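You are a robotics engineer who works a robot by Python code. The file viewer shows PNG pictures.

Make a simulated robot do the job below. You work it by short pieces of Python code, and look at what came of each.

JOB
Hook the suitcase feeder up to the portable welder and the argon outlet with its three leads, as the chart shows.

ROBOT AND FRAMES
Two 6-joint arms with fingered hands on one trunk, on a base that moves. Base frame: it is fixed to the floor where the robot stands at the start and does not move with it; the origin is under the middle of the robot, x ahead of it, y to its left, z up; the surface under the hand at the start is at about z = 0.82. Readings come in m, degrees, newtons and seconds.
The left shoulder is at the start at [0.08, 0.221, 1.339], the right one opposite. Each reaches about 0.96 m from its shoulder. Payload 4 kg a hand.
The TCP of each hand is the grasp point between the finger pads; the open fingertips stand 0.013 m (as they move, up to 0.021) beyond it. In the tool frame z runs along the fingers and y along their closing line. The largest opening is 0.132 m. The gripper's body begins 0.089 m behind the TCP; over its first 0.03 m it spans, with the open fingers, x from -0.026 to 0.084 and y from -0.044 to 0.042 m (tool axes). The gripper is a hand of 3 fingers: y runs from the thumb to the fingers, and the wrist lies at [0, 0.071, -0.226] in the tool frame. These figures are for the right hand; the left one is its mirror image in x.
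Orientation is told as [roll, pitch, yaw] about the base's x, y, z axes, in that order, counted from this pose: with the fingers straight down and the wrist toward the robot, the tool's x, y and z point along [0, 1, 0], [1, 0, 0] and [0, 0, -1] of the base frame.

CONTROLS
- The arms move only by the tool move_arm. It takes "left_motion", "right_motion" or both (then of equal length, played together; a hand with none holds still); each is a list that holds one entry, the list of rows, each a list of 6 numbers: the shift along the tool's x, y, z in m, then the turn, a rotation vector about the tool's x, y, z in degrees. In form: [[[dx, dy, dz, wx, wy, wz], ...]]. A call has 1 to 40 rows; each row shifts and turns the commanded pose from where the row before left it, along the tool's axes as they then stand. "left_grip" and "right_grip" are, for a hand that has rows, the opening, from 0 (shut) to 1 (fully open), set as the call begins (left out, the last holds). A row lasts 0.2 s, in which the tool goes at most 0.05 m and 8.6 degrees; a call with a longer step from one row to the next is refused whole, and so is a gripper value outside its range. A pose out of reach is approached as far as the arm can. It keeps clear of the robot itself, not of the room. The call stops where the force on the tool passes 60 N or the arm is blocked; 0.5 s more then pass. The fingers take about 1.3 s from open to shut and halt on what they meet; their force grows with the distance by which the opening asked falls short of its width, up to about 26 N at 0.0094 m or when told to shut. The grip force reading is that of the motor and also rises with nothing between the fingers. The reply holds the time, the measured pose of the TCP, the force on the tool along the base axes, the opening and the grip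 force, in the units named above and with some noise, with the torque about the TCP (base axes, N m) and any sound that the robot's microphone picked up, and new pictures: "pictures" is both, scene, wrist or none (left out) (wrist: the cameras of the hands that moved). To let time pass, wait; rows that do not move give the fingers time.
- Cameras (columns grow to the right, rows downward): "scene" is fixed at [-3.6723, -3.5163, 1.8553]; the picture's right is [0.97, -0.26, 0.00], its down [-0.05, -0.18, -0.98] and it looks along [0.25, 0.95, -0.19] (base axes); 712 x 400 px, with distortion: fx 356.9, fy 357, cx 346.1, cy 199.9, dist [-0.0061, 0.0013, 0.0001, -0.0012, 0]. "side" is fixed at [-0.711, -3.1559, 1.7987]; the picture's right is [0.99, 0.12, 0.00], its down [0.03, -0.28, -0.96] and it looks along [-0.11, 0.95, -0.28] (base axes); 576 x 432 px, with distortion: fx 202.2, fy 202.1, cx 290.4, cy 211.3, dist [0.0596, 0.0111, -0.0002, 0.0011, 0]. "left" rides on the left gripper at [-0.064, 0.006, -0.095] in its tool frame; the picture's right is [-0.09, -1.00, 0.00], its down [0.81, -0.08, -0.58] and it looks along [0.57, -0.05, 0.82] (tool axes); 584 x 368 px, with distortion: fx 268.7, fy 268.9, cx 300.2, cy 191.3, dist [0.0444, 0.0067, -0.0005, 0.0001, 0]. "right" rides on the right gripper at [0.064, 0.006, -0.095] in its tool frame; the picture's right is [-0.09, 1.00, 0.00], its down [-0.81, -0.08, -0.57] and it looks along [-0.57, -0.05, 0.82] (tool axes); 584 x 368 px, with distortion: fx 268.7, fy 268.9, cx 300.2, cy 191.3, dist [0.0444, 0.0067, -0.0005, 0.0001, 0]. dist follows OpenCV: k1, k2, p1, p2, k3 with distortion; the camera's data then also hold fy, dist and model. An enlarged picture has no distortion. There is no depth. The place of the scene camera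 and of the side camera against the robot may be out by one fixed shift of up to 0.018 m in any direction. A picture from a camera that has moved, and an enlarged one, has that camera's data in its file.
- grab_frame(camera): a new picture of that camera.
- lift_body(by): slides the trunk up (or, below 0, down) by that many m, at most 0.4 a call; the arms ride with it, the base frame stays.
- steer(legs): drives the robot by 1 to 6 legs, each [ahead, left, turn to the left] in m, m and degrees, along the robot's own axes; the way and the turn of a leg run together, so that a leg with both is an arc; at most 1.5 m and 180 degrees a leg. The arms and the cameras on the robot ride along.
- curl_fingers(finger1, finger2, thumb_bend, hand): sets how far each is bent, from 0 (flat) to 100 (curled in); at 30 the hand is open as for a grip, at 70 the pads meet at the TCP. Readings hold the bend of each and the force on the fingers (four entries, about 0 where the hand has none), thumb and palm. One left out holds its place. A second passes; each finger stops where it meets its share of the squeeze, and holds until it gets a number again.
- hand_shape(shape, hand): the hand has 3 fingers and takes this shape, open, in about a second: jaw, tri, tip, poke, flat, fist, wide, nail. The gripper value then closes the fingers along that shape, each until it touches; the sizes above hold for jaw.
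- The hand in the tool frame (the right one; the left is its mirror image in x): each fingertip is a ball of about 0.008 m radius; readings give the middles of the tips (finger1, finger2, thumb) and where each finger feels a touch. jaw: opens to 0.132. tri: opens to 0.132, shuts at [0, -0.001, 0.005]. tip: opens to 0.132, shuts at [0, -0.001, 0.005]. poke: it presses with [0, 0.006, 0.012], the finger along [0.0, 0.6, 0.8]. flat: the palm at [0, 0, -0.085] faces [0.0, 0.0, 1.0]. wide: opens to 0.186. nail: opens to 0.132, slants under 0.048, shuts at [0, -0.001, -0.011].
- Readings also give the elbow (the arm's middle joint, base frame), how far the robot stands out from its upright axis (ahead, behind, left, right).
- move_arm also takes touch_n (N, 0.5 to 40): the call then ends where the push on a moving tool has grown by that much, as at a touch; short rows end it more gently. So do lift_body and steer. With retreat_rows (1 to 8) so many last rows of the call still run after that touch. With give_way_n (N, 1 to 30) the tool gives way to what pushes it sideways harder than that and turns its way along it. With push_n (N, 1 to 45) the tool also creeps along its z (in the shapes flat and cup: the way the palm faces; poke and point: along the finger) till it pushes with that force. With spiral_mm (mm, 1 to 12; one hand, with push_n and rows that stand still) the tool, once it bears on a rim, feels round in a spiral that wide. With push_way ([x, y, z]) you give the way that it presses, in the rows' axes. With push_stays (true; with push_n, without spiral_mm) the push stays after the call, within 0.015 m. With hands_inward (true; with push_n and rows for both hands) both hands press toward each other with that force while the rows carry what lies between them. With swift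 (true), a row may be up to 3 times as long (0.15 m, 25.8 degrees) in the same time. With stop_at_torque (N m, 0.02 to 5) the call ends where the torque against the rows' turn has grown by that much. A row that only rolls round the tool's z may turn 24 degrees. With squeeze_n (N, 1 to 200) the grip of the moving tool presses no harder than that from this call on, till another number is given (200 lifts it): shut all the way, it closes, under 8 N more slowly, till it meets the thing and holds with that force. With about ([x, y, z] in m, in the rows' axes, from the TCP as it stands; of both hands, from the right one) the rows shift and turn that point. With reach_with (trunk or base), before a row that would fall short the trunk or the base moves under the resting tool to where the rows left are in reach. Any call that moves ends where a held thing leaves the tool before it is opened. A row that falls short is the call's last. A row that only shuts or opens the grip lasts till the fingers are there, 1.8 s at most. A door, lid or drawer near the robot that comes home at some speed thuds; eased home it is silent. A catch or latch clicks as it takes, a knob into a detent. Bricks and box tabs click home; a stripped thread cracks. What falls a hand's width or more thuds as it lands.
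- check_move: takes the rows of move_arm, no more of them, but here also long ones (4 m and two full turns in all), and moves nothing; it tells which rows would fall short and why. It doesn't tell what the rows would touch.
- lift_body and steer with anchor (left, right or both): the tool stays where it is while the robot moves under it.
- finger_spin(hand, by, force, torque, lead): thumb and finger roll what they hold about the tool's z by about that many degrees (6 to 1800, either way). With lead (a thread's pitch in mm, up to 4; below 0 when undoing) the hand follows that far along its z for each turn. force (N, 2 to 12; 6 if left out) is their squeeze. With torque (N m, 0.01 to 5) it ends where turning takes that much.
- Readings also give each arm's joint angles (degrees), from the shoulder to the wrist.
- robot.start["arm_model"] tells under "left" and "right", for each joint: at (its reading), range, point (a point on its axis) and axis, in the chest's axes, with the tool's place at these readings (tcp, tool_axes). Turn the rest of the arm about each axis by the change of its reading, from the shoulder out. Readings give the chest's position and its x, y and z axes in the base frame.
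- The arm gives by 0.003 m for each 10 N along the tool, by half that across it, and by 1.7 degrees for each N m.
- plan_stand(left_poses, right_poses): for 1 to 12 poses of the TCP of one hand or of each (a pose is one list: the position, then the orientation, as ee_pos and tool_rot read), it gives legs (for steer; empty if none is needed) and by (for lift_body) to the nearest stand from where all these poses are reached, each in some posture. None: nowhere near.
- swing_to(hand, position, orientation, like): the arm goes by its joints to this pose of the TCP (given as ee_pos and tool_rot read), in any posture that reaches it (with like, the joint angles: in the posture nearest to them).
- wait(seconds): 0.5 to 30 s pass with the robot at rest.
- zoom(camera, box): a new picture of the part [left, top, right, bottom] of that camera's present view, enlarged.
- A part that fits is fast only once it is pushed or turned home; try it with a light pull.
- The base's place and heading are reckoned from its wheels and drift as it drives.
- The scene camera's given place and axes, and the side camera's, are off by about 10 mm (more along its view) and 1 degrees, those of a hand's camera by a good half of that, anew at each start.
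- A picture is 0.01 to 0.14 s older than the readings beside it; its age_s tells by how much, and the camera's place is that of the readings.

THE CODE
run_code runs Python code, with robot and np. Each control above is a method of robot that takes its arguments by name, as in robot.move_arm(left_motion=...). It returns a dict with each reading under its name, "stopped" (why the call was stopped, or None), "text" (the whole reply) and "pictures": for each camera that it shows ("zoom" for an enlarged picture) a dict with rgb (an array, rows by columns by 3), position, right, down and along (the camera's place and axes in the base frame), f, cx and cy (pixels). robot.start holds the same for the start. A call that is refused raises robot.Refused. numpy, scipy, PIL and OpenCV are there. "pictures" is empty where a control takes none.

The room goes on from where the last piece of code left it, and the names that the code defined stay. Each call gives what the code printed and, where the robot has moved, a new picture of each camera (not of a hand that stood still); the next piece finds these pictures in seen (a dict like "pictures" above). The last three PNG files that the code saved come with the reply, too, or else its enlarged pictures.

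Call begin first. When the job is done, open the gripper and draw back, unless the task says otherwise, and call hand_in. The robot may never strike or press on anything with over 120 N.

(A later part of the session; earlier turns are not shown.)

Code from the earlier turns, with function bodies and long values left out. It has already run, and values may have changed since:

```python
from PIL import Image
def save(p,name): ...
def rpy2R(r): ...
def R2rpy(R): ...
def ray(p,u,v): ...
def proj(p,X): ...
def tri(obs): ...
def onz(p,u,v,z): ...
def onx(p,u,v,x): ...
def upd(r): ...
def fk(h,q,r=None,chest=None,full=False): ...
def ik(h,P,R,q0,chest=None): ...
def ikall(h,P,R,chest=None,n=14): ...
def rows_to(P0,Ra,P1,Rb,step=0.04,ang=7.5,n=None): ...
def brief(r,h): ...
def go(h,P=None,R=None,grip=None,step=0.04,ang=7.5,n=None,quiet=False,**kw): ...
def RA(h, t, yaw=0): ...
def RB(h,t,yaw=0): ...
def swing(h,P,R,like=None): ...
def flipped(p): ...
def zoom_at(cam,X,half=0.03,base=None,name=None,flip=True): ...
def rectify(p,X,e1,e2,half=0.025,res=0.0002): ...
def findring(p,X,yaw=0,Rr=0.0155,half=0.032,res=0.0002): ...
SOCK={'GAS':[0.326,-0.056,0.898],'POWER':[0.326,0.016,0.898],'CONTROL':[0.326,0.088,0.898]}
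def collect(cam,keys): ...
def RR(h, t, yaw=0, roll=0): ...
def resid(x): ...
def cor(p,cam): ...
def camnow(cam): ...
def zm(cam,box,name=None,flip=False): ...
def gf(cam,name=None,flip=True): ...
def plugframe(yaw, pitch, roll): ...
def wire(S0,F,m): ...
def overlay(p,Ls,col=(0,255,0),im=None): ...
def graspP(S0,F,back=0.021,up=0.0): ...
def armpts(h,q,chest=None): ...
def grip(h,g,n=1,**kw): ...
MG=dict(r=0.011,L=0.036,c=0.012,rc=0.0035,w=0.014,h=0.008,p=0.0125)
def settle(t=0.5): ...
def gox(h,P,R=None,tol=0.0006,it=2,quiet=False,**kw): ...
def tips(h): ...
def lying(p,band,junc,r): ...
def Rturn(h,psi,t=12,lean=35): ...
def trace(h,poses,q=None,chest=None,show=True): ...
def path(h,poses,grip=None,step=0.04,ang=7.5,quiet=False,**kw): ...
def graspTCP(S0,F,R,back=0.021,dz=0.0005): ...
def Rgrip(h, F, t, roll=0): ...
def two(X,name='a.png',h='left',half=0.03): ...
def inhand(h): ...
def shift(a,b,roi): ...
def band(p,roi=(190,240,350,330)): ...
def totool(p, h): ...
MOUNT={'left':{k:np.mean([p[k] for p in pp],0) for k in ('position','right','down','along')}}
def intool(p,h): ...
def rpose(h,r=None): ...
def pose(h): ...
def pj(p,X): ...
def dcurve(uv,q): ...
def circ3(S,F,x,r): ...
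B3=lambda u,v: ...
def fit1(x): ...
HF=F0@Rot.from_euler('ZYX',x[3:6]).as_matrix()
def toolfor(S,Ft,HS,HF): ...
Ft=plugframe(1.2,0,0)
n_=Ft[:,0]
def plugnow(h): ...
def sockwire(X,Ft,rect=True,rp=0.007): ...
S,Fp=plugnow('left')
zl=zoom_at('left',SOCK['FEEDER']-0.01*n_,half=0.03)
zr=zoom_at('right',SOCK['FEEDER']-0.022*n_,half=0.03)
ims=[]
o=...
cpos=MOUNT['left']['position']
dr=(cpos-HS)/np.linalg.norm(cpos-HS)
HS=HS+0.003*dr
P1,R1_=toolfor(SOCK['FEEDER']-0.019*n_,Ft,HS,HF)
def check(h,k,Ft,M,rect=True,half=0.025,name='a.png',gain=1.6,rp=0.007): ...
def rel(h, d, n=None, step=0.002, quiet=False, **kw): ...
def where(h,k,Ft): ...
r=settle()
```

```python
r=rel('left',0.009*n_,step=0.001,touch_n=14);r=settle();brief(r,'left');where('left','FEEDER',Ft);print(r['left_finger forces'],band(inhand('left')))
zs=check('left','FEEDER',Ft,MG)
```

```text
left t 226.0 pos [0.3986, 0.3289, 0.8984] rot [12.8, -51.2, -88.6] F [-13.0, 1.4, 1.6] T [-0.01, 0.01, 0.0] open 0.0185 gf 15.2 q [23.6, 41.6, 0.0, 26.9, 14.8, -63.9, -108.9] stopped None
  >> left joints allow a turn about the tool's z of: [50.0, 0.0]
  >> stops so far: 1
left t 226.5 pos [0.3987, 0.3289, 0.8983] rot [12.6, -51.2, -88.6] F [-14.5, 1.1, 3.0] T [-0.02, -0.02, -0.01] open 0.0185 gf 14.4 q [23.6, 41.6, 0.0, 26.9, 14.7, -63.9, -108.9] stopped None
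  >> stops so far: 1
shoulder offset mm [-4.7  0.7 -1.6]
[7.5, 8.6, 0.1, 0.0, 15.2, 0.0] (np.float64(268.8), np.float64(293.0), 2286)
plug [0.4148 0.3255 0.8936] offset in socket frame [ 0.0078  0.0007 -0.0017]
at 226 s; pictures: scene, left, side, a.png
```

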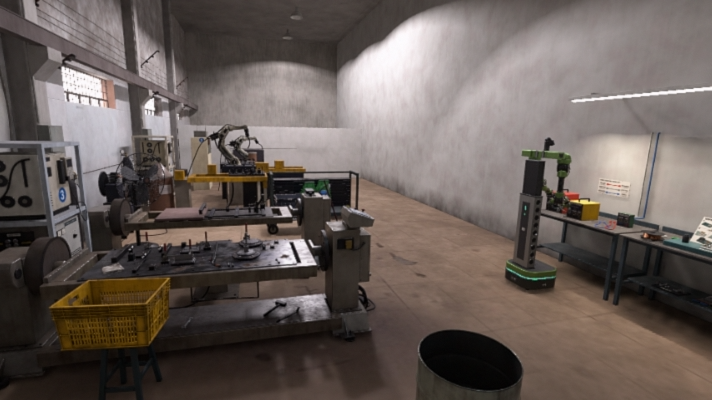

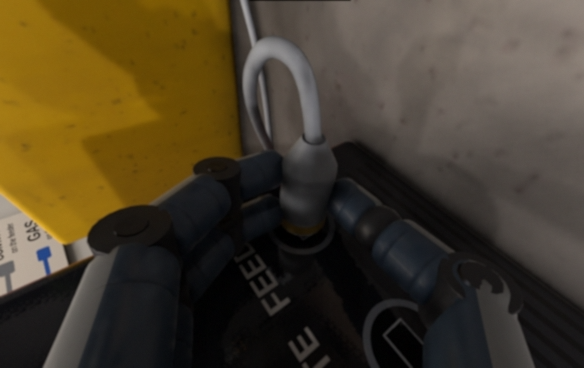

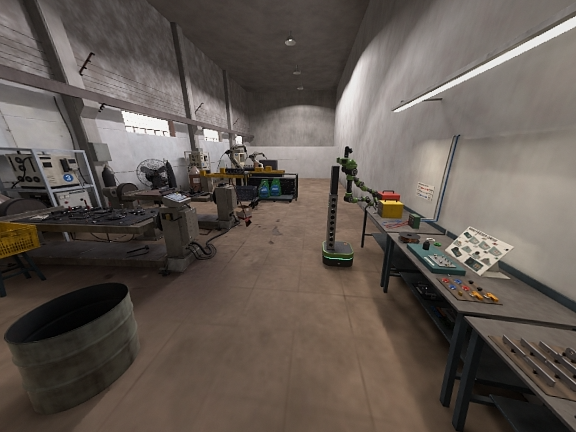

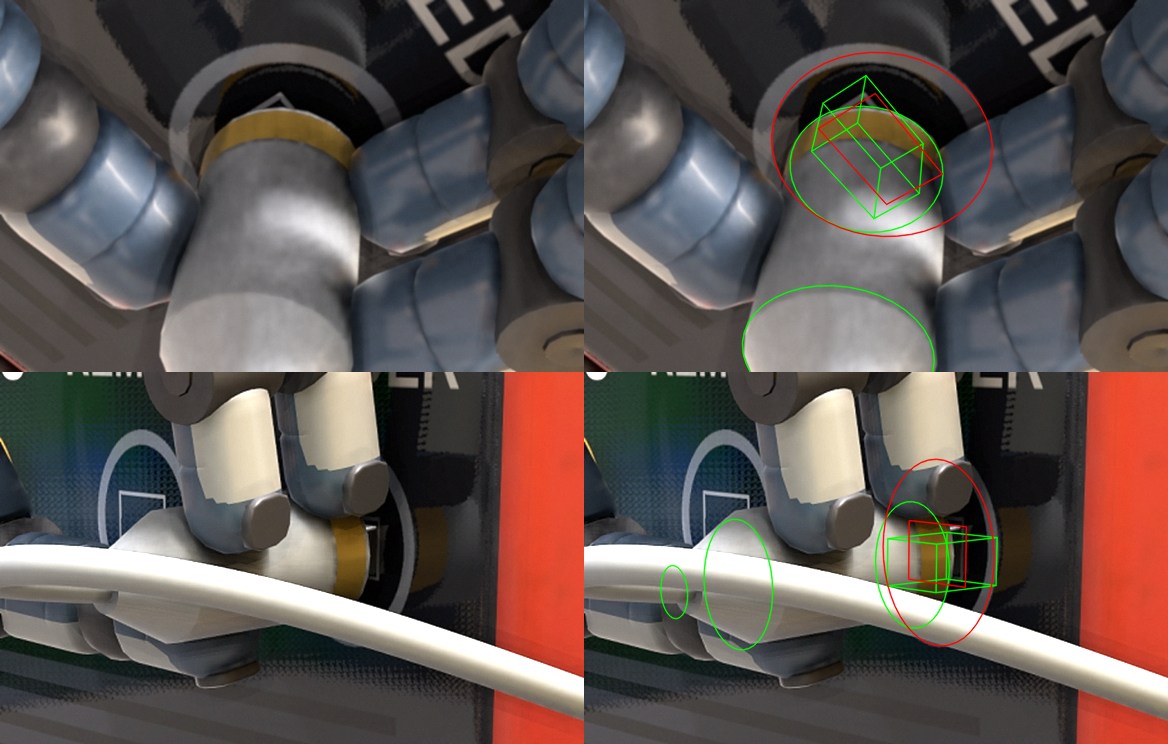

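```python
r=grip('left',0.0,n=2,squeeze_n=22);print(r['left_opening'],r['left_grasp_force'])
for i in range(3):
    r=rel('left',0.002*n_+[0,0,0.0003],step=0.0007,touch_n=8);where('left','FEEDER',Ft);print(r['left_finger forces'],band(inhand('left')))
    if r['left_contact_force'][0]<-22 or 'click' in r['text']: break
zs=check('left','FEEDER',Ft,MG)
```

```text
0.0195 22.0
left t 228.1 pos [0.3991, 0.3291, 0.8984] rot [12.5, -51.2, -88.4] F [-13.2, 0.8, 0.9] T [-0.07, -0.01, 0.01] open 0.0194 gf 21.6 q [23.6, 42.1, 0.0, 25.9, 14.8, -63.6, -109.0] stopped None
  >> left joints allow a turn about the tool's z of: [50.0, 0.0]
  >> stops so far: 1
shoulder offset mm [-3.7 -0.  -1. ]
[11.2, 11.7, 0.0, 0.0, 22.7, 0.0] (np.float64(267.9), np.float64(294.6), 2046)
left t 229.2 pos [0.3986, 0.3285, 0.8967] rot [12.4, -51.3, -88.4] F [-19.0, 2.2, 2.8] T [-0.08, -0.05, -0.03] open 0.0194 gf 22.1 q [23.5, 44.1, 0.0, 21.9, 15.1, -61.8, -109.6] stopped None
  >> left joints allow a turn about the tool's z of: [50.0, 0.0]
  >> stops so far: 1
shoulder offset mm [-2.3  0.8 -1.3]
[11.4, 13.1, 0.0, 0.0, 23.1, 0.0] (np.float64(266.6), np.float64(294.4), 2123)
left t 230.3 pos [0.4006, 0.3299, 0.8973] rot [12.7, -51.2, -88.7] F [-18.1, 2.1, 2.9] T [-0.04, -0.02, -0.08] open 0.0197 gf 22.1 q [23.5, 45.8, 0.0, 18.5, 15.4, -60.1, -110.2] stopped None
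  >> left joints allow a turn about the tool's z of: [50.0, 0.0]
  >> heard: snap
  >> stops so far: 1
shoulder offset mm [-0.1  0.9 -1.2]
[11.4, 15.7, 0.1, 0.0, 23.0, 0.0] (np.float64(277.6), np.float64(297.5), 1306)
plug [0.4193 0.3258 0.894 ] offset in socket frame [ 0.0124  0.0008 -0.0013]
at 230 s; pictures: scene, left, side, a.png
```

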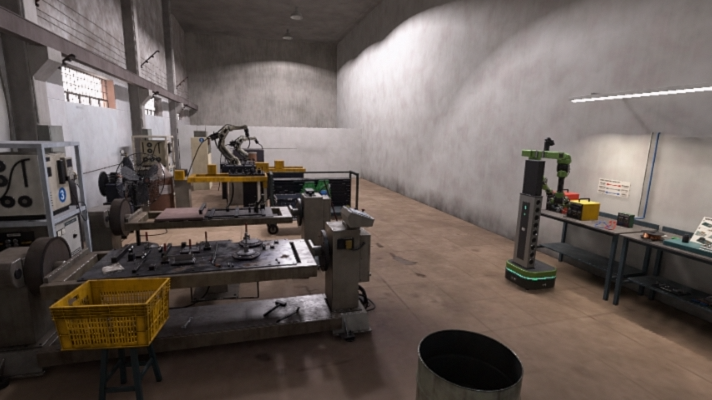

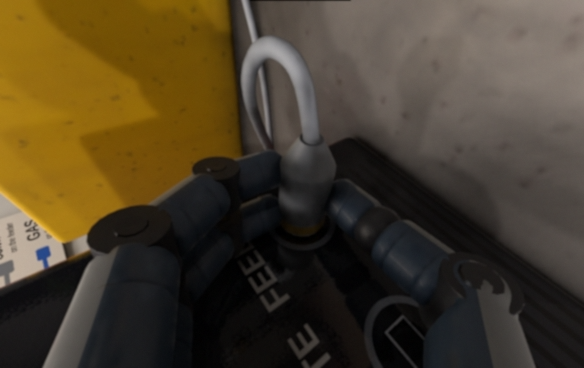

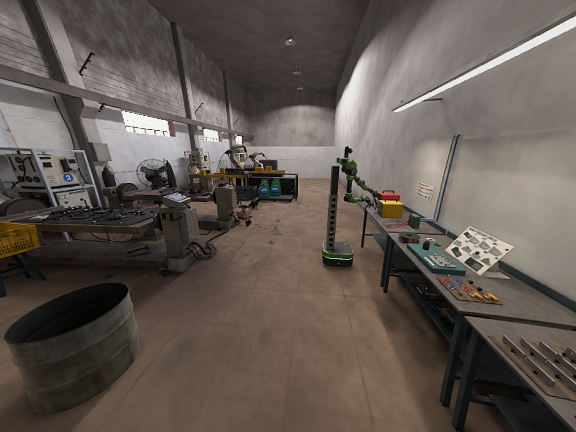

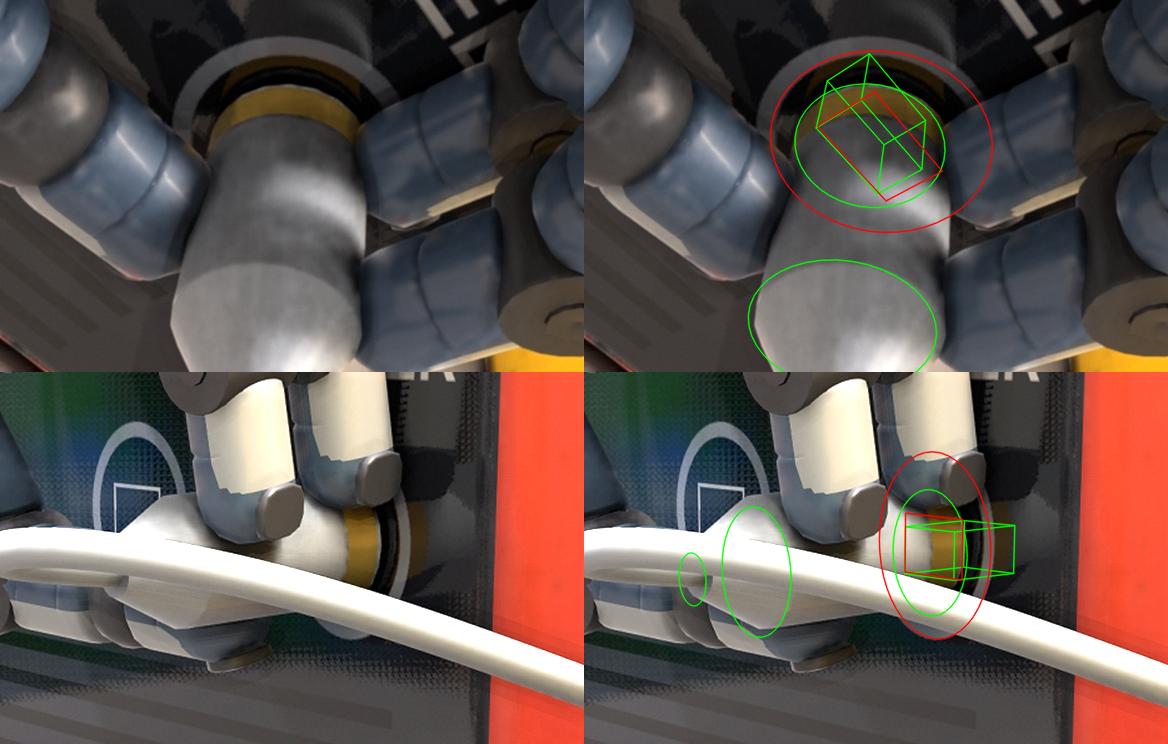

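```python
def pulltest(h,k,Ft,fmax=5):
    n=Ft[:,0]
    for i in range(14):
        f=np.array(settle()[h+'_contact_force'])@n
        if f>fmax-1.2: break
        st=min(0.003,max(0.0007,(fmax-f)*0.00025))
        r=rel(h,-st*n,step=0.001,quiet=True)
        if 'heard' in r['text']: print([l for l in r['text'].split('\n') if 'heard' in l])
        print(round(f,1),end=' ');o=where(h,k,Ft)
        if o[0]<-0.006: break
    r=settle();print('pull',r[h+'_contact_force']);return r
r=pulltest('left','FEEDER',Ft)
zs=check('left','FEEDER',Ft,MG)
```

```text
-18.0 shoulder offset mm [-1.   0.1 -0.7]
-13.3 shoulder offset mm [-1.4  0.1 -1.7]
-5.0 shoulder offset mm [-1.7  1.3  0.1]
2.3 shoulder offset mm [-1.8  1.3  0.2]
3.3 shoulder offset mm [-1.8  1.3  0.2]
2.8 shoulder offset mm [-1.8  1.4  0.1]
pull [4.1, 3.5, -4.1]
plug [0.418  0.326  0.8945] offset in socket frame [ 0.0111  0.0011 -0.0007]
at 239 s; pictures: scene, side, a.png
```

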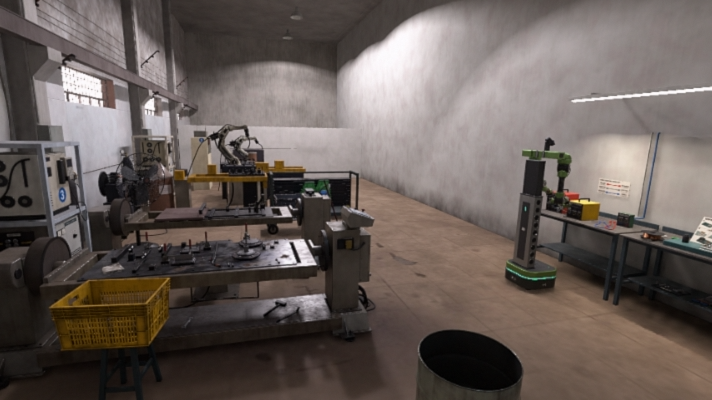

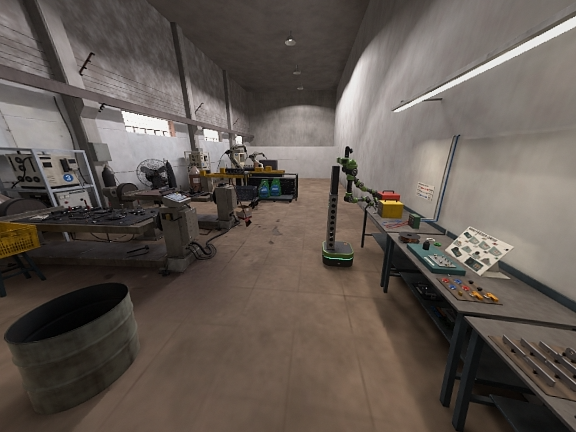

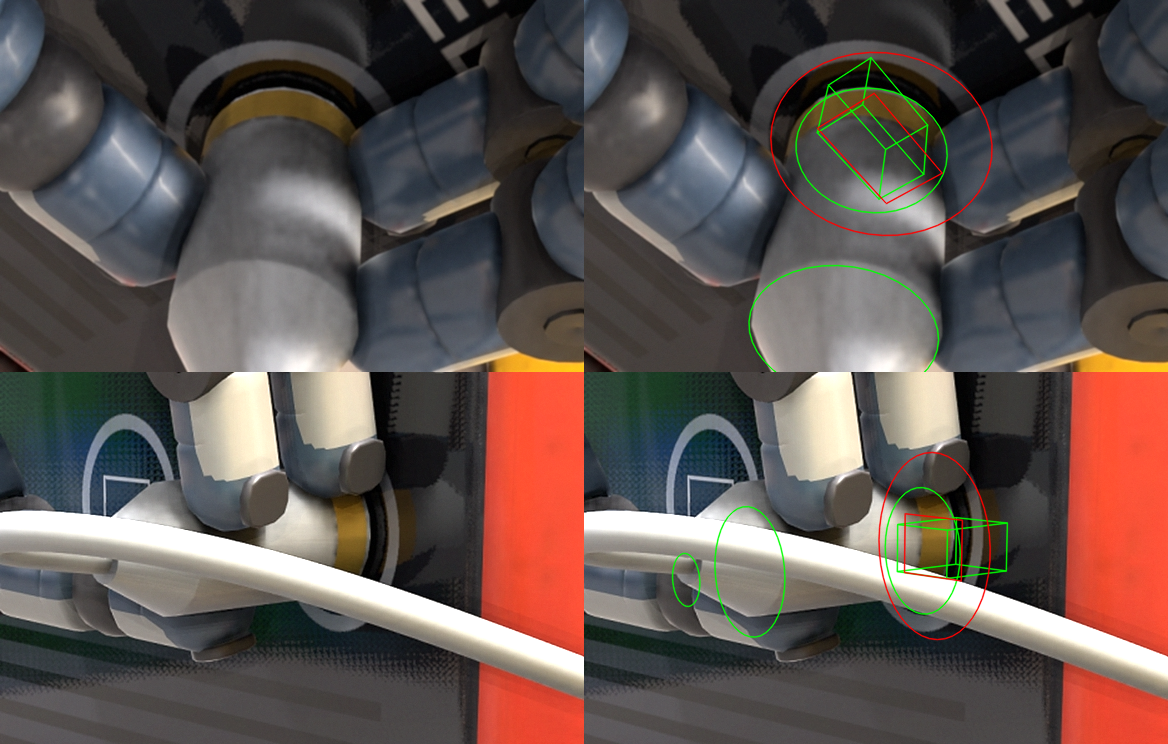

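```python
rel('left',0.001*n_,quiet=True)
r=grip('left',0.33);brief(r,'left')
P,R=pose('left')
go('left',P-0.03*R[:,2]-0.008*n_,R,step=0.01)
go('left',[0.32,0.33,0.97],RR('left',15,-10),grip=0.8)
gf('left','a.png');gf('right','b.png')
```

```text
left t 240.9 pos [0.4, 0.3284, 0.8988] rot [13.3, -51.1, -88.7] F [0.0, -0.4, 0.2] T [0.02, -0.02, -0.04] open 0.0435 gf 0.1 q [23.5, 40.4, 0.0, 29.7, 14.7, -65.0, -108.3] stopped None
  >> left joints allow a turn about the tool's z of: [50.0, -10.0]
  >> stops so far: 1
left t 242.3 pos [0.3814, 0.3489, 0.9193] rot [13.3, -51.1, -88.7] F [-0.6, -1.1, -0.1] T [-0.03, 0.03, 0.01] open 0.0436 gf 0.0 q [26.2, 34.8, 0.0, 43.2, 14.1, -73.4, -108.9] stopped None
  >> left joints allow a turn about the tool's z of: [50.0, -20.0]
  >> stops so far: 1
left t 244.4 pos [0.3211, 0.3317, 0.9697] rot [15.2, 0.2, -100.0] F [-0.1, 0.3, -0.4] T [0.01, 0.0, 0.0] open 0.1076 gf 0.1 q [6.6, 9.4, 0.0, 94.3, -34.8, -78.9, -101.9] stopped None
  >> left joints allow a turn about the tool's z of: [60.0, -60.0]
  >> stops so far: 1
at 244 s; pictures: scene, left, side, a.png, b.png
```

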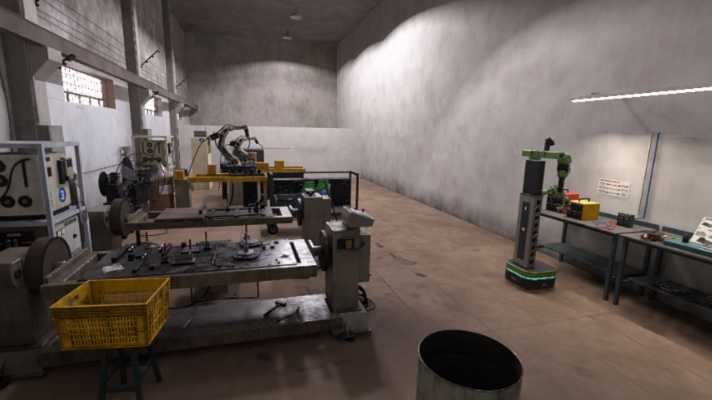

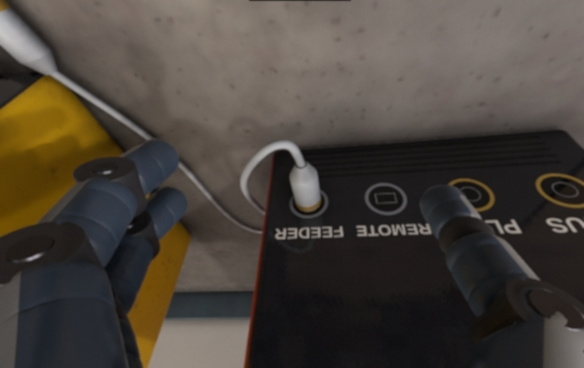

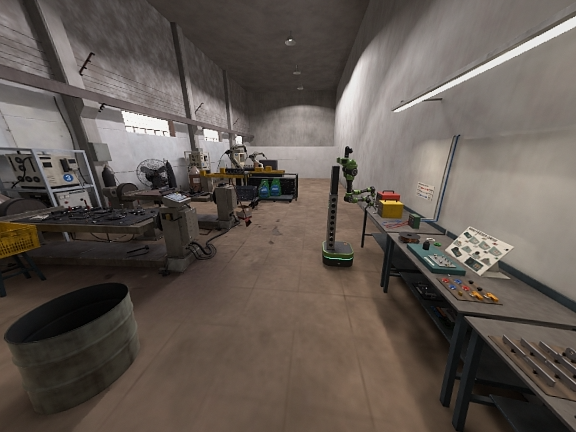

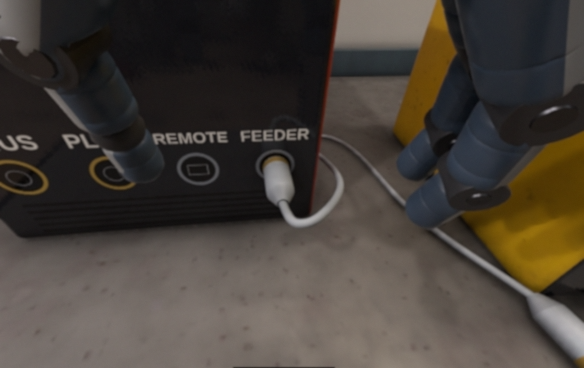

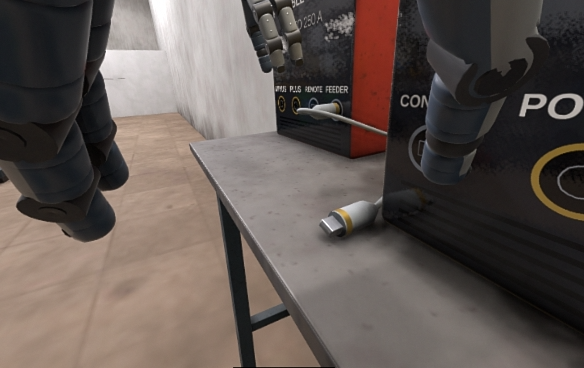

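```python
go('right',[0.17,-0.05,0.95],RR('right',35,55),quiet=True)
go('left',[0.27,0.22,0.95],RR('left',5,-10),grip=0.6);settle()
Gb=gf('left','a.png')
Gz=zoom_at('left',[0.305,0.15,0.83],half=0.05,name='b.png')
```

```text
left t 248.0 pos [0.2706, 0.2206, 0.9484] rot [5.1, 0.0, -100.1] F [-0.3, -0.2, -0.3] T [-0.01, 0.01, 0.0] open 0.0796 gf 0.1 q [-8.8, 7.7, 0.0, 93.9, -40.0, -94.2, -95.0] stopped None
  >> left joints allow a turn about the tool's z of: [70.0, -30.0]
  >> stops so far: 1
at 248 s; pictures: scene, right, left, side, a.png, b.png
```

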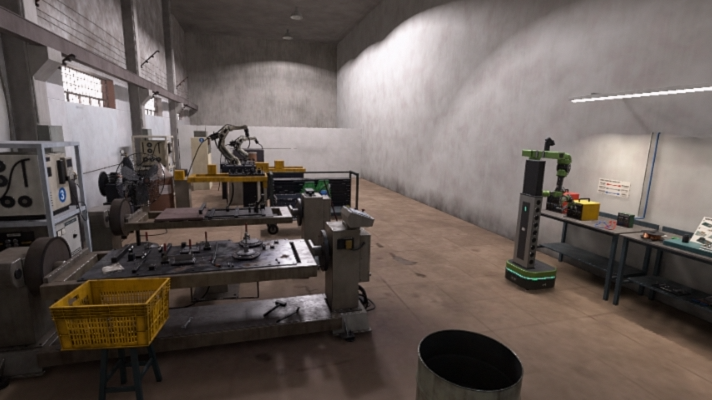

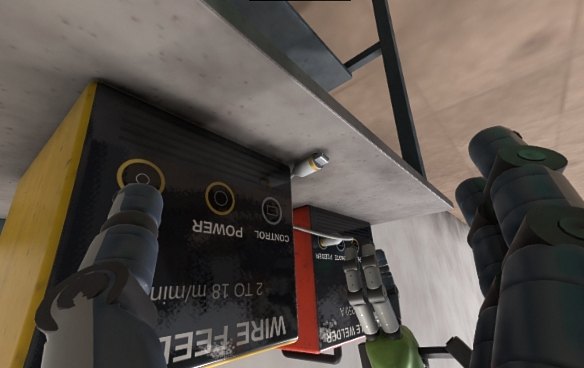

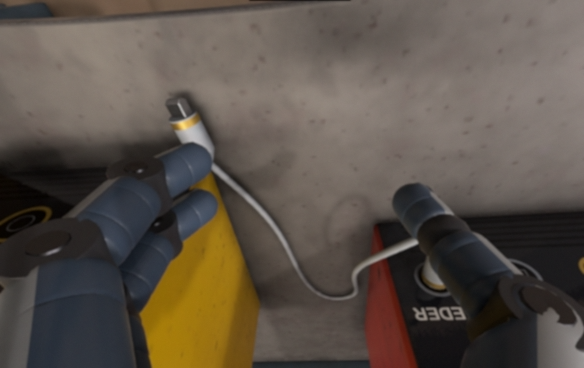

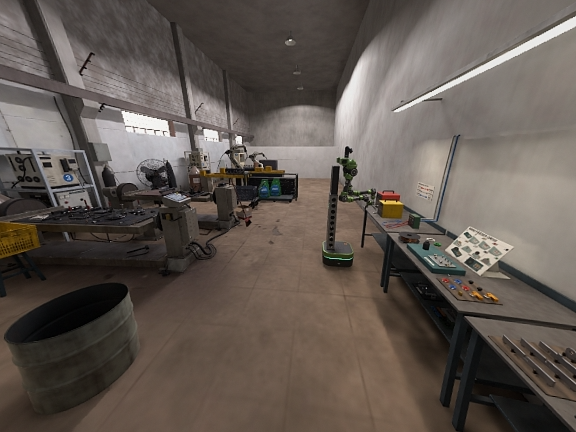

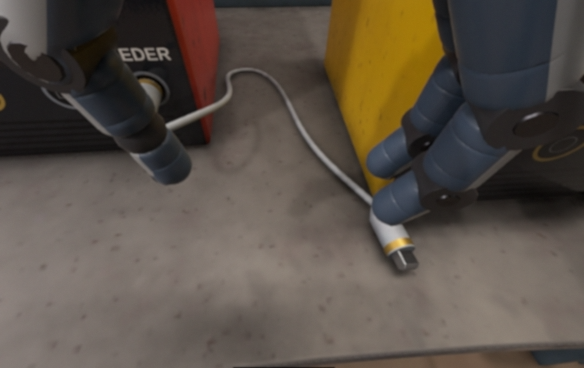

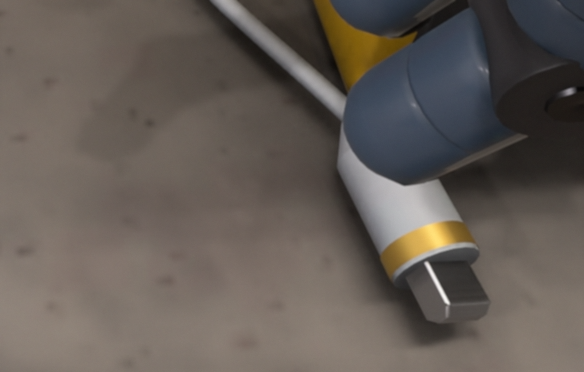

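```python
go('left',[0.265,0.17,0.94],RR('left',10,-10),grip=1.0);settle()
Gb=gf('left','a.png')
Gz=zoom_at('left',[0.305,0.13,0.83],half=0.05,name='b.png')
```

```text
left t 249.5 pos [0.2643, 0.1725, 0.9416] rot [9.5, 0.3, -100.1] F [-0.6, 0.2, 0.0] T [0.0, 0.03, -0.04] open 0.1307 gf 0.1 q [-15.5, 5.7, 0.0, 95.1, -41.1, -94.4, -86.7] stopped None
  >> left joints allow a turn about the tool's z of: [80.0, -30.0]
  >> stops so far: 1
at 250 s; pictures: scene, left, side, a.png, b.png
```

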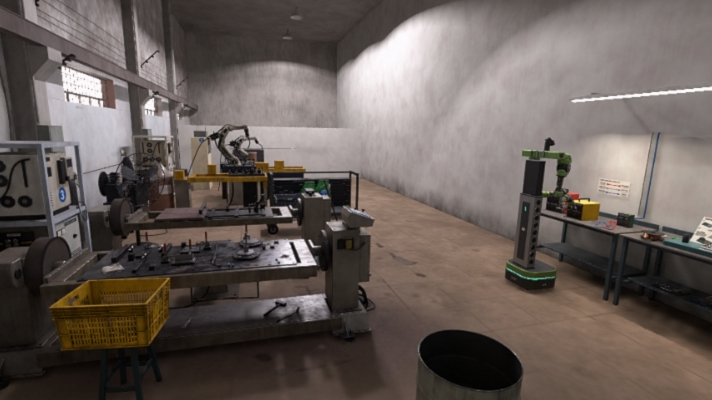

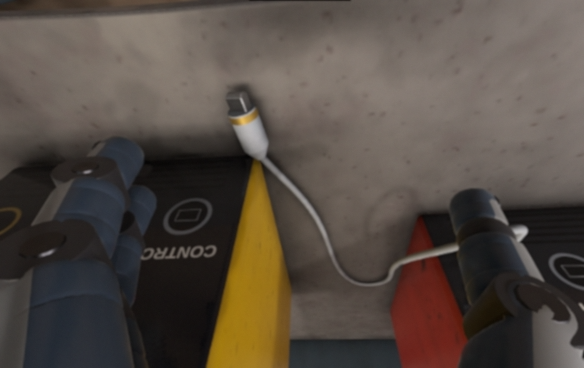

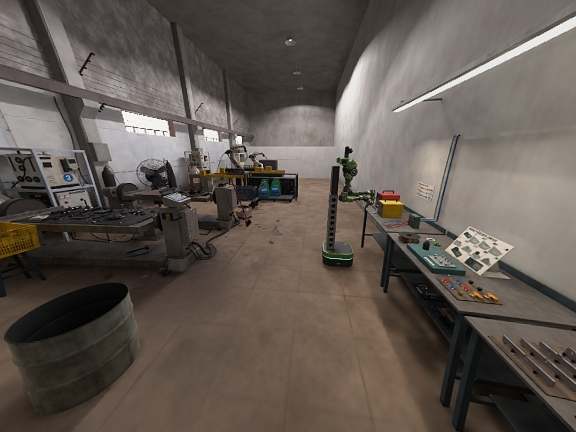

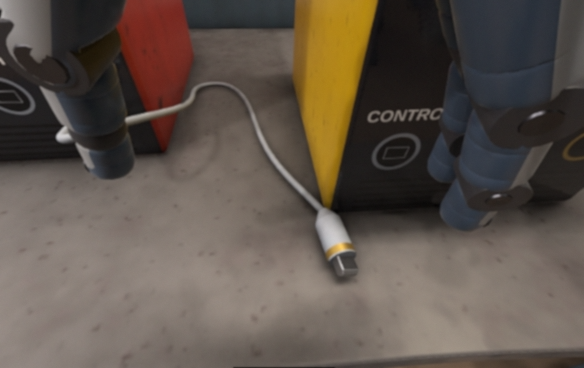

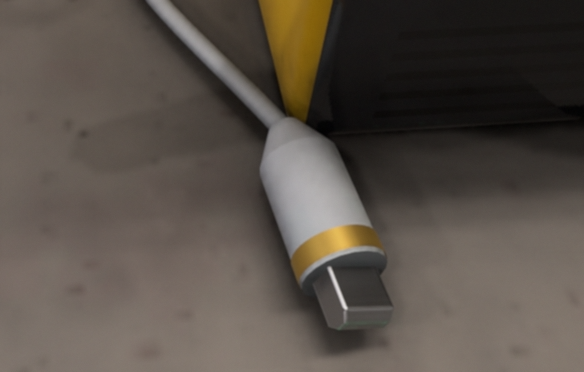

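```python
ZT=0.8205
g1=lying(Gz,(342,267),(285,130),0.011);print(g1)
MG.update(r=0.0108,L=0.035,c=0.012,rc=0.0042,p=0.012)
Image.fromarray(overlay(Gz,wire(g1[0],plugframe(g1[1],0,-20),MG))).save('a.png')
print('corner',onz(Gz,308,135,0.8205),onx(Gz,335,0,0.3243))
z=zoom_at('left',SOCK['CONTROL']);o,_=findring(z,SOCK['CONTROL']);print(o,o['X']-SOCK['CONTROL'])
# crude hand model (tool frame, left hand; mirror x for right): spheres
def handballs(h,op=0.035):
    s=1 if h=='left' else -1;a=op/2+0.008;B=[]
    for x in (-0.012,0.012):
        B+=[([x,a,0.005],0.0085),([x,a+0.018,-0.008],0.0115),([x,a+0.035,-0.035],0.013),([x,0.04,-0.08],0.013)]
    B+=[([0,-a,0.004],0.0085),([0,-a-0.016,-0.012],0.01),([0,-a-0.03,-0.04],0.015),([0,-0.035,-0.085],0.016)]
    B+=[([0,0,-0.115],0.038),([0,0.025,-0.165],0.04),([s*0.033,0.01,-0.13],0.014),([-s*0.068,0.006,-0.1],0.02),([0,0.071,-0.226],0.058)]
    return B
BOXES={'feeder':([0.3243,-0.102,0.82],[0.61,0.126,1.04]),'welder':([0.417,0.283,0.82],[0.72,0.565,1.09]),'outlets':([0.5745,-0.505,0.82],[0.68,-0.357,0.99]),'fh':([0.38,-0.005,1.04],[0.56,0.03,1.085])}
def clear(h,P,R,op=0.035):
    out=[]
    for i,(c,rr) in enumerate(handballs(h,op)):
        X=P+R@np.array(c)
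        for k,(lo,hi) in BOXES.items():
            out.append((round(float(np.linalg.norm(np.maximum(0,np.maximum(np.array(lo)-X,X-np.array(hi))))-rr),4),i,k))
    return sorted(out)[:3]
for yw in (0,8,15):
  for t in (10,13):
    F=plugframe(g1[1],0,0);Rg=Rgrip('left',plugframe(yw,0,0),t,4);Pg=graspTCP(g1[0],F,Rg,back=0.017);print(yw,t,Pg,clear('left',Pg,Rg))
```

```text
(array([0.2787, 0.1229, 0.8315]), np.float64(187.67376795844555), np.float64(0.042665008739936554))
corner [0.3283 0.1194 0.8205] [0.3243 0.1223 0.8796]
{'X': array([0.3243, 0.0838, 0.8953]), 'score': 0.7120329737663269, 'd': (0.031092565917968752, 0.031168673706054688), 'n': 72} [ 0.     -0.     -0.0006]
0 10 [0.2947 0.1255 0.8367] [(0.0056, 14, 'feeder'), (0.0076, 5, 'feeder'), (0.0084, 4, 'feeder')]
0 13 [0.2945 0.1255 0.8367] [(0.0084, 5, 'feeder'), (0.0085, 4, 'feeder'), (0.0129, 14, 'feeder')]
8 10 [0.2947 0.1254 0.8367] [(0.0018, 5, 'feeder'), (0.0029, 6, 'feeder'), (0.005, 4, 'feeder')]
8 13 [0.2944 0.1253 0.8367] [(0.0026, 5, 'feeder'), (0.005, 6, 'feeder'), (0.0051, 4, 'feeder')]
15 10 [0.2947 0.1253 0.8367] [(-0.0039, 6, 'feeder'), (-0.003, 5, 'feeder'), (0.0003, 16, 'feeder')]
15 13 [0.2944 0.1252 0.8367] [(-0.0022, 5, 'feeder'), (-0.0018, 6, 'feeder'), (0.0024, 4, 'feeder')]
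at 250 s; pictures: a.png
```

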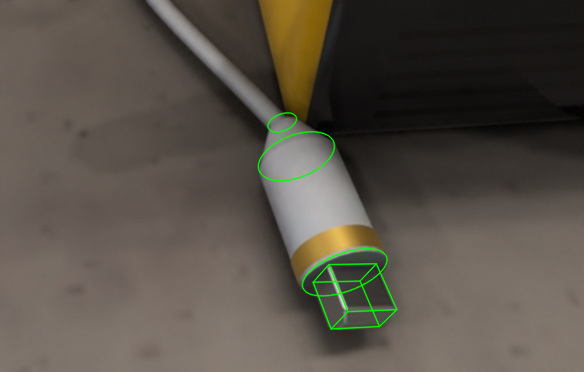

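```python
F=plugframe(g1[1],0,0);Rg=Rgrip('left',plugframe(2,0,0),12,3.5);Pg=graspTCP(g1[0],F,Rg,back=0.0175)
go('left',[0.27,0.14,0.90],Rg,grip=0.3,quiet=True)
gox('left',Pg+[0,0,0.02],Rg,step=0.008,touch_n=6)
def down(h,Pg,Rg):
    r=gox(h,Pg+[0,0,0.007],Rg,step=0.006,quiet=True,tol=0.001,it=1)
    r=rel(h,[0,0,-0.011],step=0.0015,touch_n=4,quiet=True);r=settle();brief(r,h);print('want',Pg,'got',pose(h)[0],r[h+'_finger forces']);return r
r=down('left',Pg,Rg)
z=zoom_at('left',g1[0]+[0.015,0,0],half=0.035,name='a.png')
```

```text
left t 255.9 pos [0.296, 0.1273, 0.8563] rot [12.0, -3.9, -88.3] F [-0.5, 0.1, -0.6] T [-0.04, 0.01, -0.01] open 0.0396 gf 0.1 q [-18.9, 13.8, 0.0, 70.9, -37.5, -89.1, -62.5] stopped None
  >> left joints allow a turn about the tool's z of: [90.0, -250.0]
  >> stops so far: 1
left t 260.7 pos [0.2952, 0.1268, 0.8379] rot [12.0, -3.4, -88.2] F [-0.3, -0.3, 1.4] T [0.04, -0.02, 0.02] open 0.0392 gf 0.1 q [-19.2, 14.6, 0.0, 66.3, -38.1, -86.5, -60.0] stopped None
  >> stops so far: 1
want [0.295  0.1255 0.8367] got [0.2946 0.1253 0.8364] [0.0, 0.1, 0.0, 0.1, 1.6, 0.1]
at 261 s; pictures: scene, left, side, a.png
```

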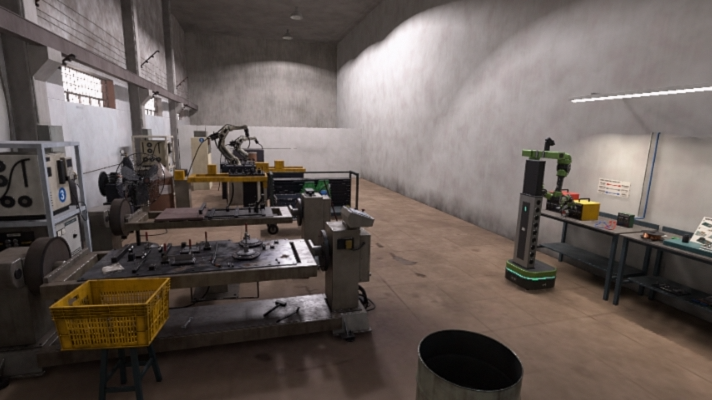

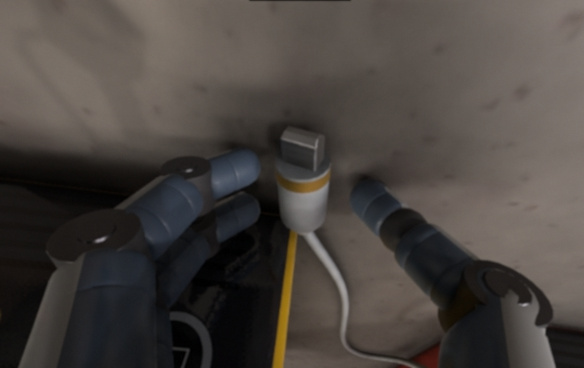

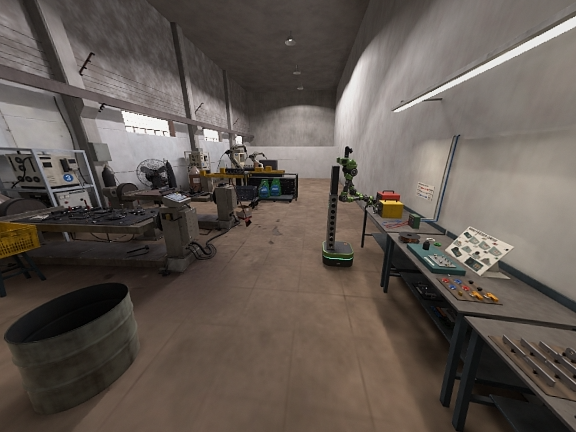

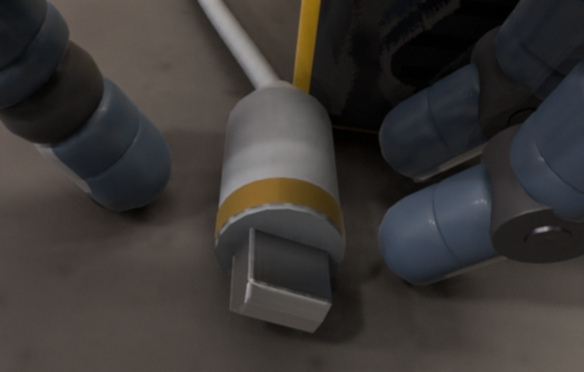

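```python
def close(h,sq=10):
    r=grip(h,0.0,n=4,squeeze_n=sq,push_n=3);print('closed',r[h+'_opening'],r[h+'_finger forces'],r[h+'_contact_force'],r['stopped']);return r
def held(r,h,lo=0.012): return (not r['stopped']) and r[h+'_opening']>lo
r=close('left')
r=rel('left',[0,0,0.007],quiet=True);print(r['left_opening'])
if held(r,'left'):
    r=go('left',[0.275,0.16,0.845],Rgrip('left',plugframe(8,0,0),12,3.5),step=0.01,quiet=True)
if held(r,'left'):
    Rg=Rgrip('left',plugframe(30,0,0),12,3.5)
    r=go('left',[0.262,0.23,0.845],Rg,step=0.01,ang=4)
    gf('left','a.png')
if held(r,'left'):
    r=rel('left',[0,0,-0.012],step=0.0015,touch_n=4);r=settle();brief(r,'left')
```

```text
closed 0.0202 [6.6, 4.0, 0.0, 0.0, 8.5, 0.0] [-0.5, -0.6, 1.3] None
0.0207
left t 268.0 pos [0.2619, 0.2311, 0.843] rot [12.1, -3.8, -59.8] F [-0.6, 1.0, -1.1] T [0.02, 0.0, 0.01] open 0.0204 gf 7.3 q [-7.8, 10.5, 0.0, 72.8, -34.7, -98.3, -47.7] stopped None
  >> left joints allow a turn about the tool's z of: [110.0, -230.0]
  >> stops so far: 1
left t 269.9 pos [0.2608, 0.2325, 0.8367] rot [12.0, -3.8, -59.8] F [-0.7, -0.1, 0.7] T [0.01, 0.0, 0.02] open 0.0202 gf 10.0 q [-7.9, 10.7, 0.0, 71.5, -34.7, -97.5, -47.1] stopped stopped in row 7 (left hand): the force on the tool changed by as much as was asked; the commanded pose now lies on the row's line, as far along as the tool got
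  >> left joints allow a turn about the tool's z of: [110.0, -230.0]
  >> stops so far: 1
  >> stopped in row 7 (left hand): the force on the tool changed by as much as was asked; the commanded pose now lies on the row's line, as far along as the tool got
left t 270.4 pos [0.2606, 0.2324, 0.8369] rot [12.1, -3.8, -59.8] F [0.9, 0.5, 1.3] T [0.05, 0.0, 0.01] open 0.0199 gf 6.7 q [-7.9, 10.7, 0.0, 71.6, -34.6, -97.4, -47.0] stopped None
  >> stops so far: 1
at 270 s; pictures: scene, left, side, a.png
```

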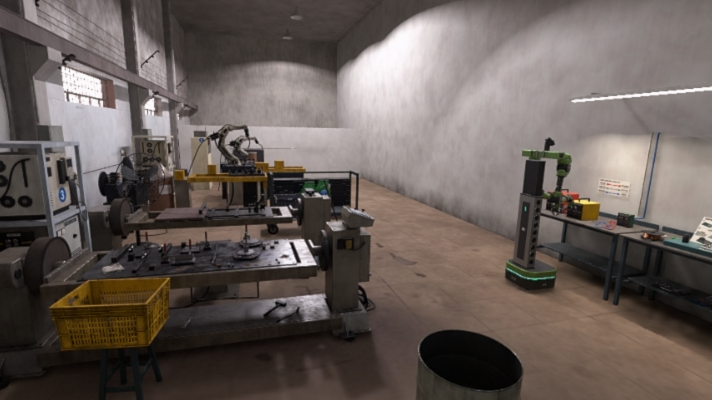

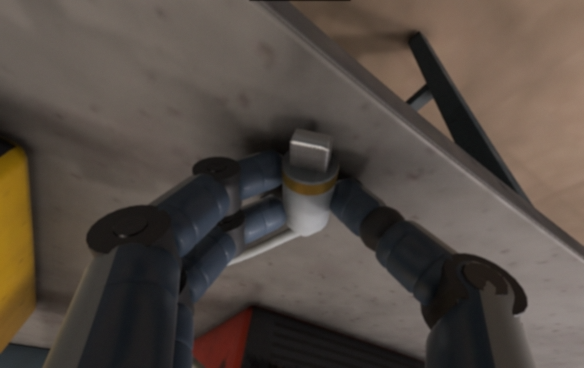

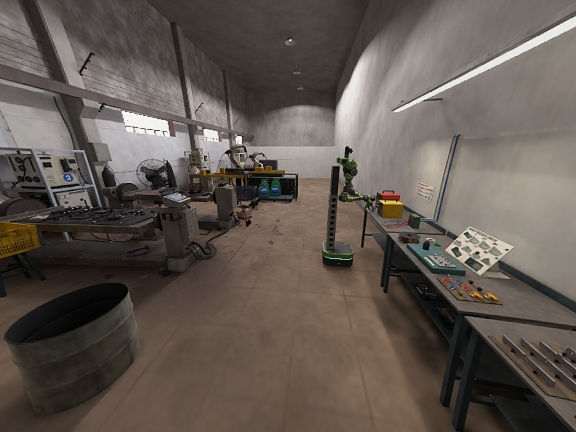

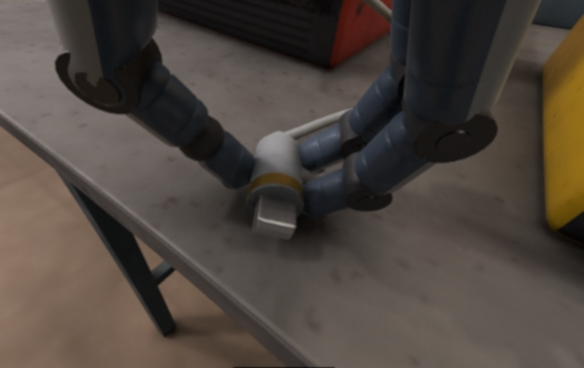

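```python
rel('left',[0,0,0.006],quiet=True)
Rg=Rgrip('left',plugframe(0,0,0),12,3.5)
r=go('left',[0.266,0.225,0.843],Rg,step=0.01,ang=4,quiet=True)
r=rel('left',[0,0,-0.010],step=0.0015,touch_n=4)
grip('left',0.3)
rel('left',[0,0,0.03],step=0.008,quiet=True)
go('left',[0.265,0.22,0.91],RR('left',3),grip=0.8,quiet=True);settle()
gf('left','a.png');Gz=zoom_at('left',[0.27,0.225,0.83],half=0.04,name='b.png')
```

```text
left t 276.2 pos [0.2658, 0.2255, 0.8369] rot [12.1, -3.5, -90.1] F [0.3, -0.3, 0.5] T [0.02, 0.03, 0.02] open 0.0195 gf 9.8 q [-7.4, 5.4, 0.0, 78.1, -38.4, -80.0, -72.1] stopped stopped in row 7 (left hand): the force on the tool changed by as much as was asked; the commanded pose now lies on the row's line, as far along as the tool got
  >> left joints allow a turn about the tool's z of: [80.0, -270.0]
  >> stops so far: 1
  >> stopped in row 7 (left hand): the force on the tool changed by as much as was asked; the commanded pose now lies on the row's line, as far along as the tool got
at 280 s; pictures: scene, left, side, a.png, b.png
```

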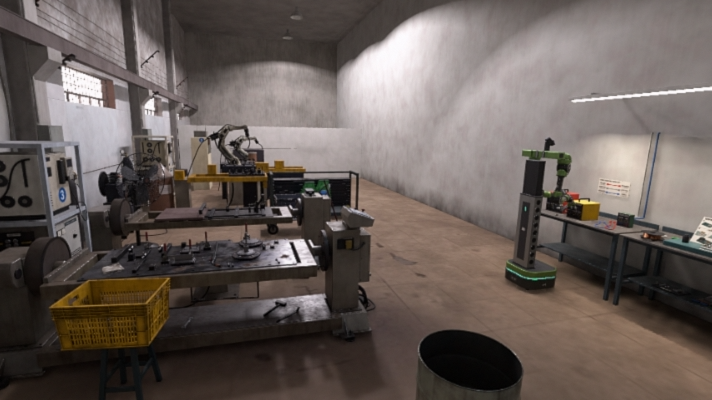

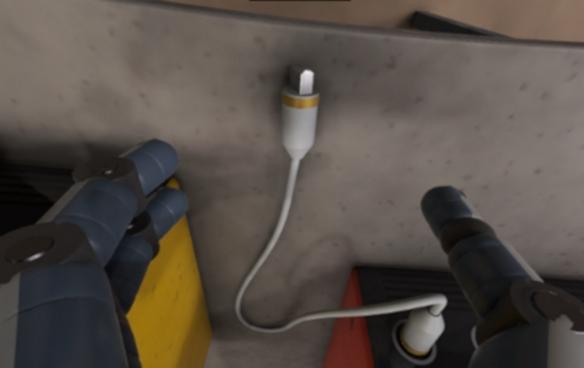

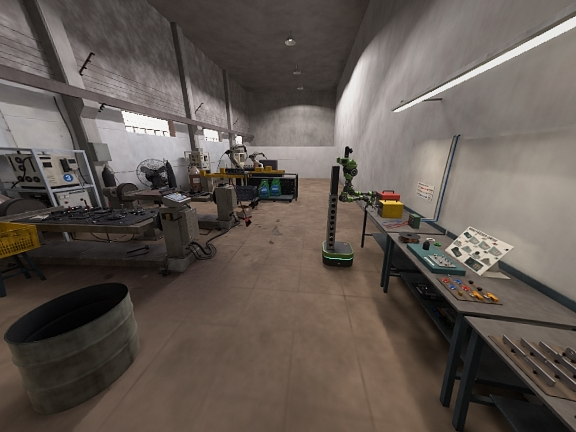

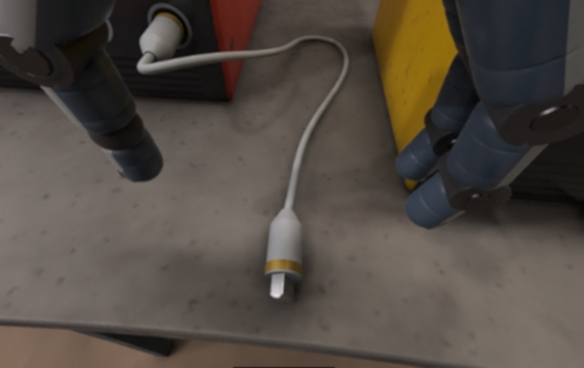

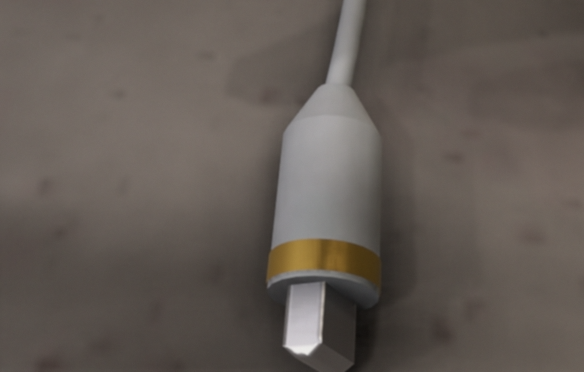

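```python
g1=lying(Gz,(324,283),(339,91),0.011);print(g1)
Image.fromarray(overlay(Gz,wire(g1[0],plugframe(g1[1],0,-60),MG))).save('c.png')
def recycle(g1,target,lean=-12,via=None):
    F=plugframe(g1[1],0,0);Rg=Rgrip('left',plugframe(g1[1]-180,0,0),2,1.5);Pg=graspTCP(g1[0],F,Rg,back=0.018)
    go('left',Pg+[0,0,0.025],Rg,grip=0.3,quiet=True,step=0.02)
    down('left',Pg,Rg);r=close('left')
    r=rel('left',[0,0,0.008],quiet=True)
    if not held(r,'left'): print('lost');return
    R2_=Rgrip('left',plugframe(0,0,0),2,lean)
    if via is not None: go('left',[*via,0.845],Rg,step=0.01,quiet=True)
    r=go('left',[*target,0.845],R2_,step=0.01,ang=4,quiet=True)
    r=rel('left',[0,0,-0.012],step=0.0015,touch_n=4)
    grip('left',0.45,n=6)
    rel('left',[0,0,0.03],step=0.008,quiet=True)
    go('left',[0.25,target[1],0.90],RR('left',3),grip=0.8,quiet=True);settle()
recycle(g1,(0.268,0.24))
gf('left','a.png');Gz=zoom_at('left',[0.265,0.23,0.83],half=0.04,name='b.png')
```

```text
(array([0.2484, 0.2159, 0.8315]), np.float64(180.69994165193717), np.float64(0.04394345644802617))
left t 287.2 pos [0.2662, 0.2172, 0.8344] rot [1.9, -1.5, -89.4] F [-0.9, -0.9, 1.2] T [0.04, 0.02, -0.04] open 0.0398 gf 0.2 q [-8.7, 12.6, 0.0, 69.2, -38.3, -87.8, -76.3] stopped None
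  >> stops so far: 1
want [0.2662 0.2163 0.8368] got [0.2667 0.2153 0.8348] [0.1, 0.1, 0.0, 0.1, 0.4, 0.1]
closed 0.0189 [5.0, 5.0, 0.0, 0.0, 10.1, 0.1] [-0.1, 0.9, 2.2] None
left t 295.1 pos [0.2669, 0.2409, 0.836] rot [2.0, 11.9, -89.9] F [0.2, 0.2, -0.5] T [-0.05, 0.03, 0.02] open 0.0204 gf 10.2 q [-12.0, 14.7, 0.0, 62.8, -50.7, -90.3, -71.4] stopped stopped in row 8 (left hand): the force on the tool changed by as much as was asked; the commanded pose now lies on the row's line, as far along as the tool got
  >> left joints allow a turn about the tool's z of: [90.0, -260.0]
  >> stops so far: 1
  >> stopped in row 8 (left hand): the force on the tool changed by as much as was asked; the commanded pose now lies on the row's line, as far along as the tool got
at 301 s; pictures: scene, left, side, c.png, a.png, b.png
```

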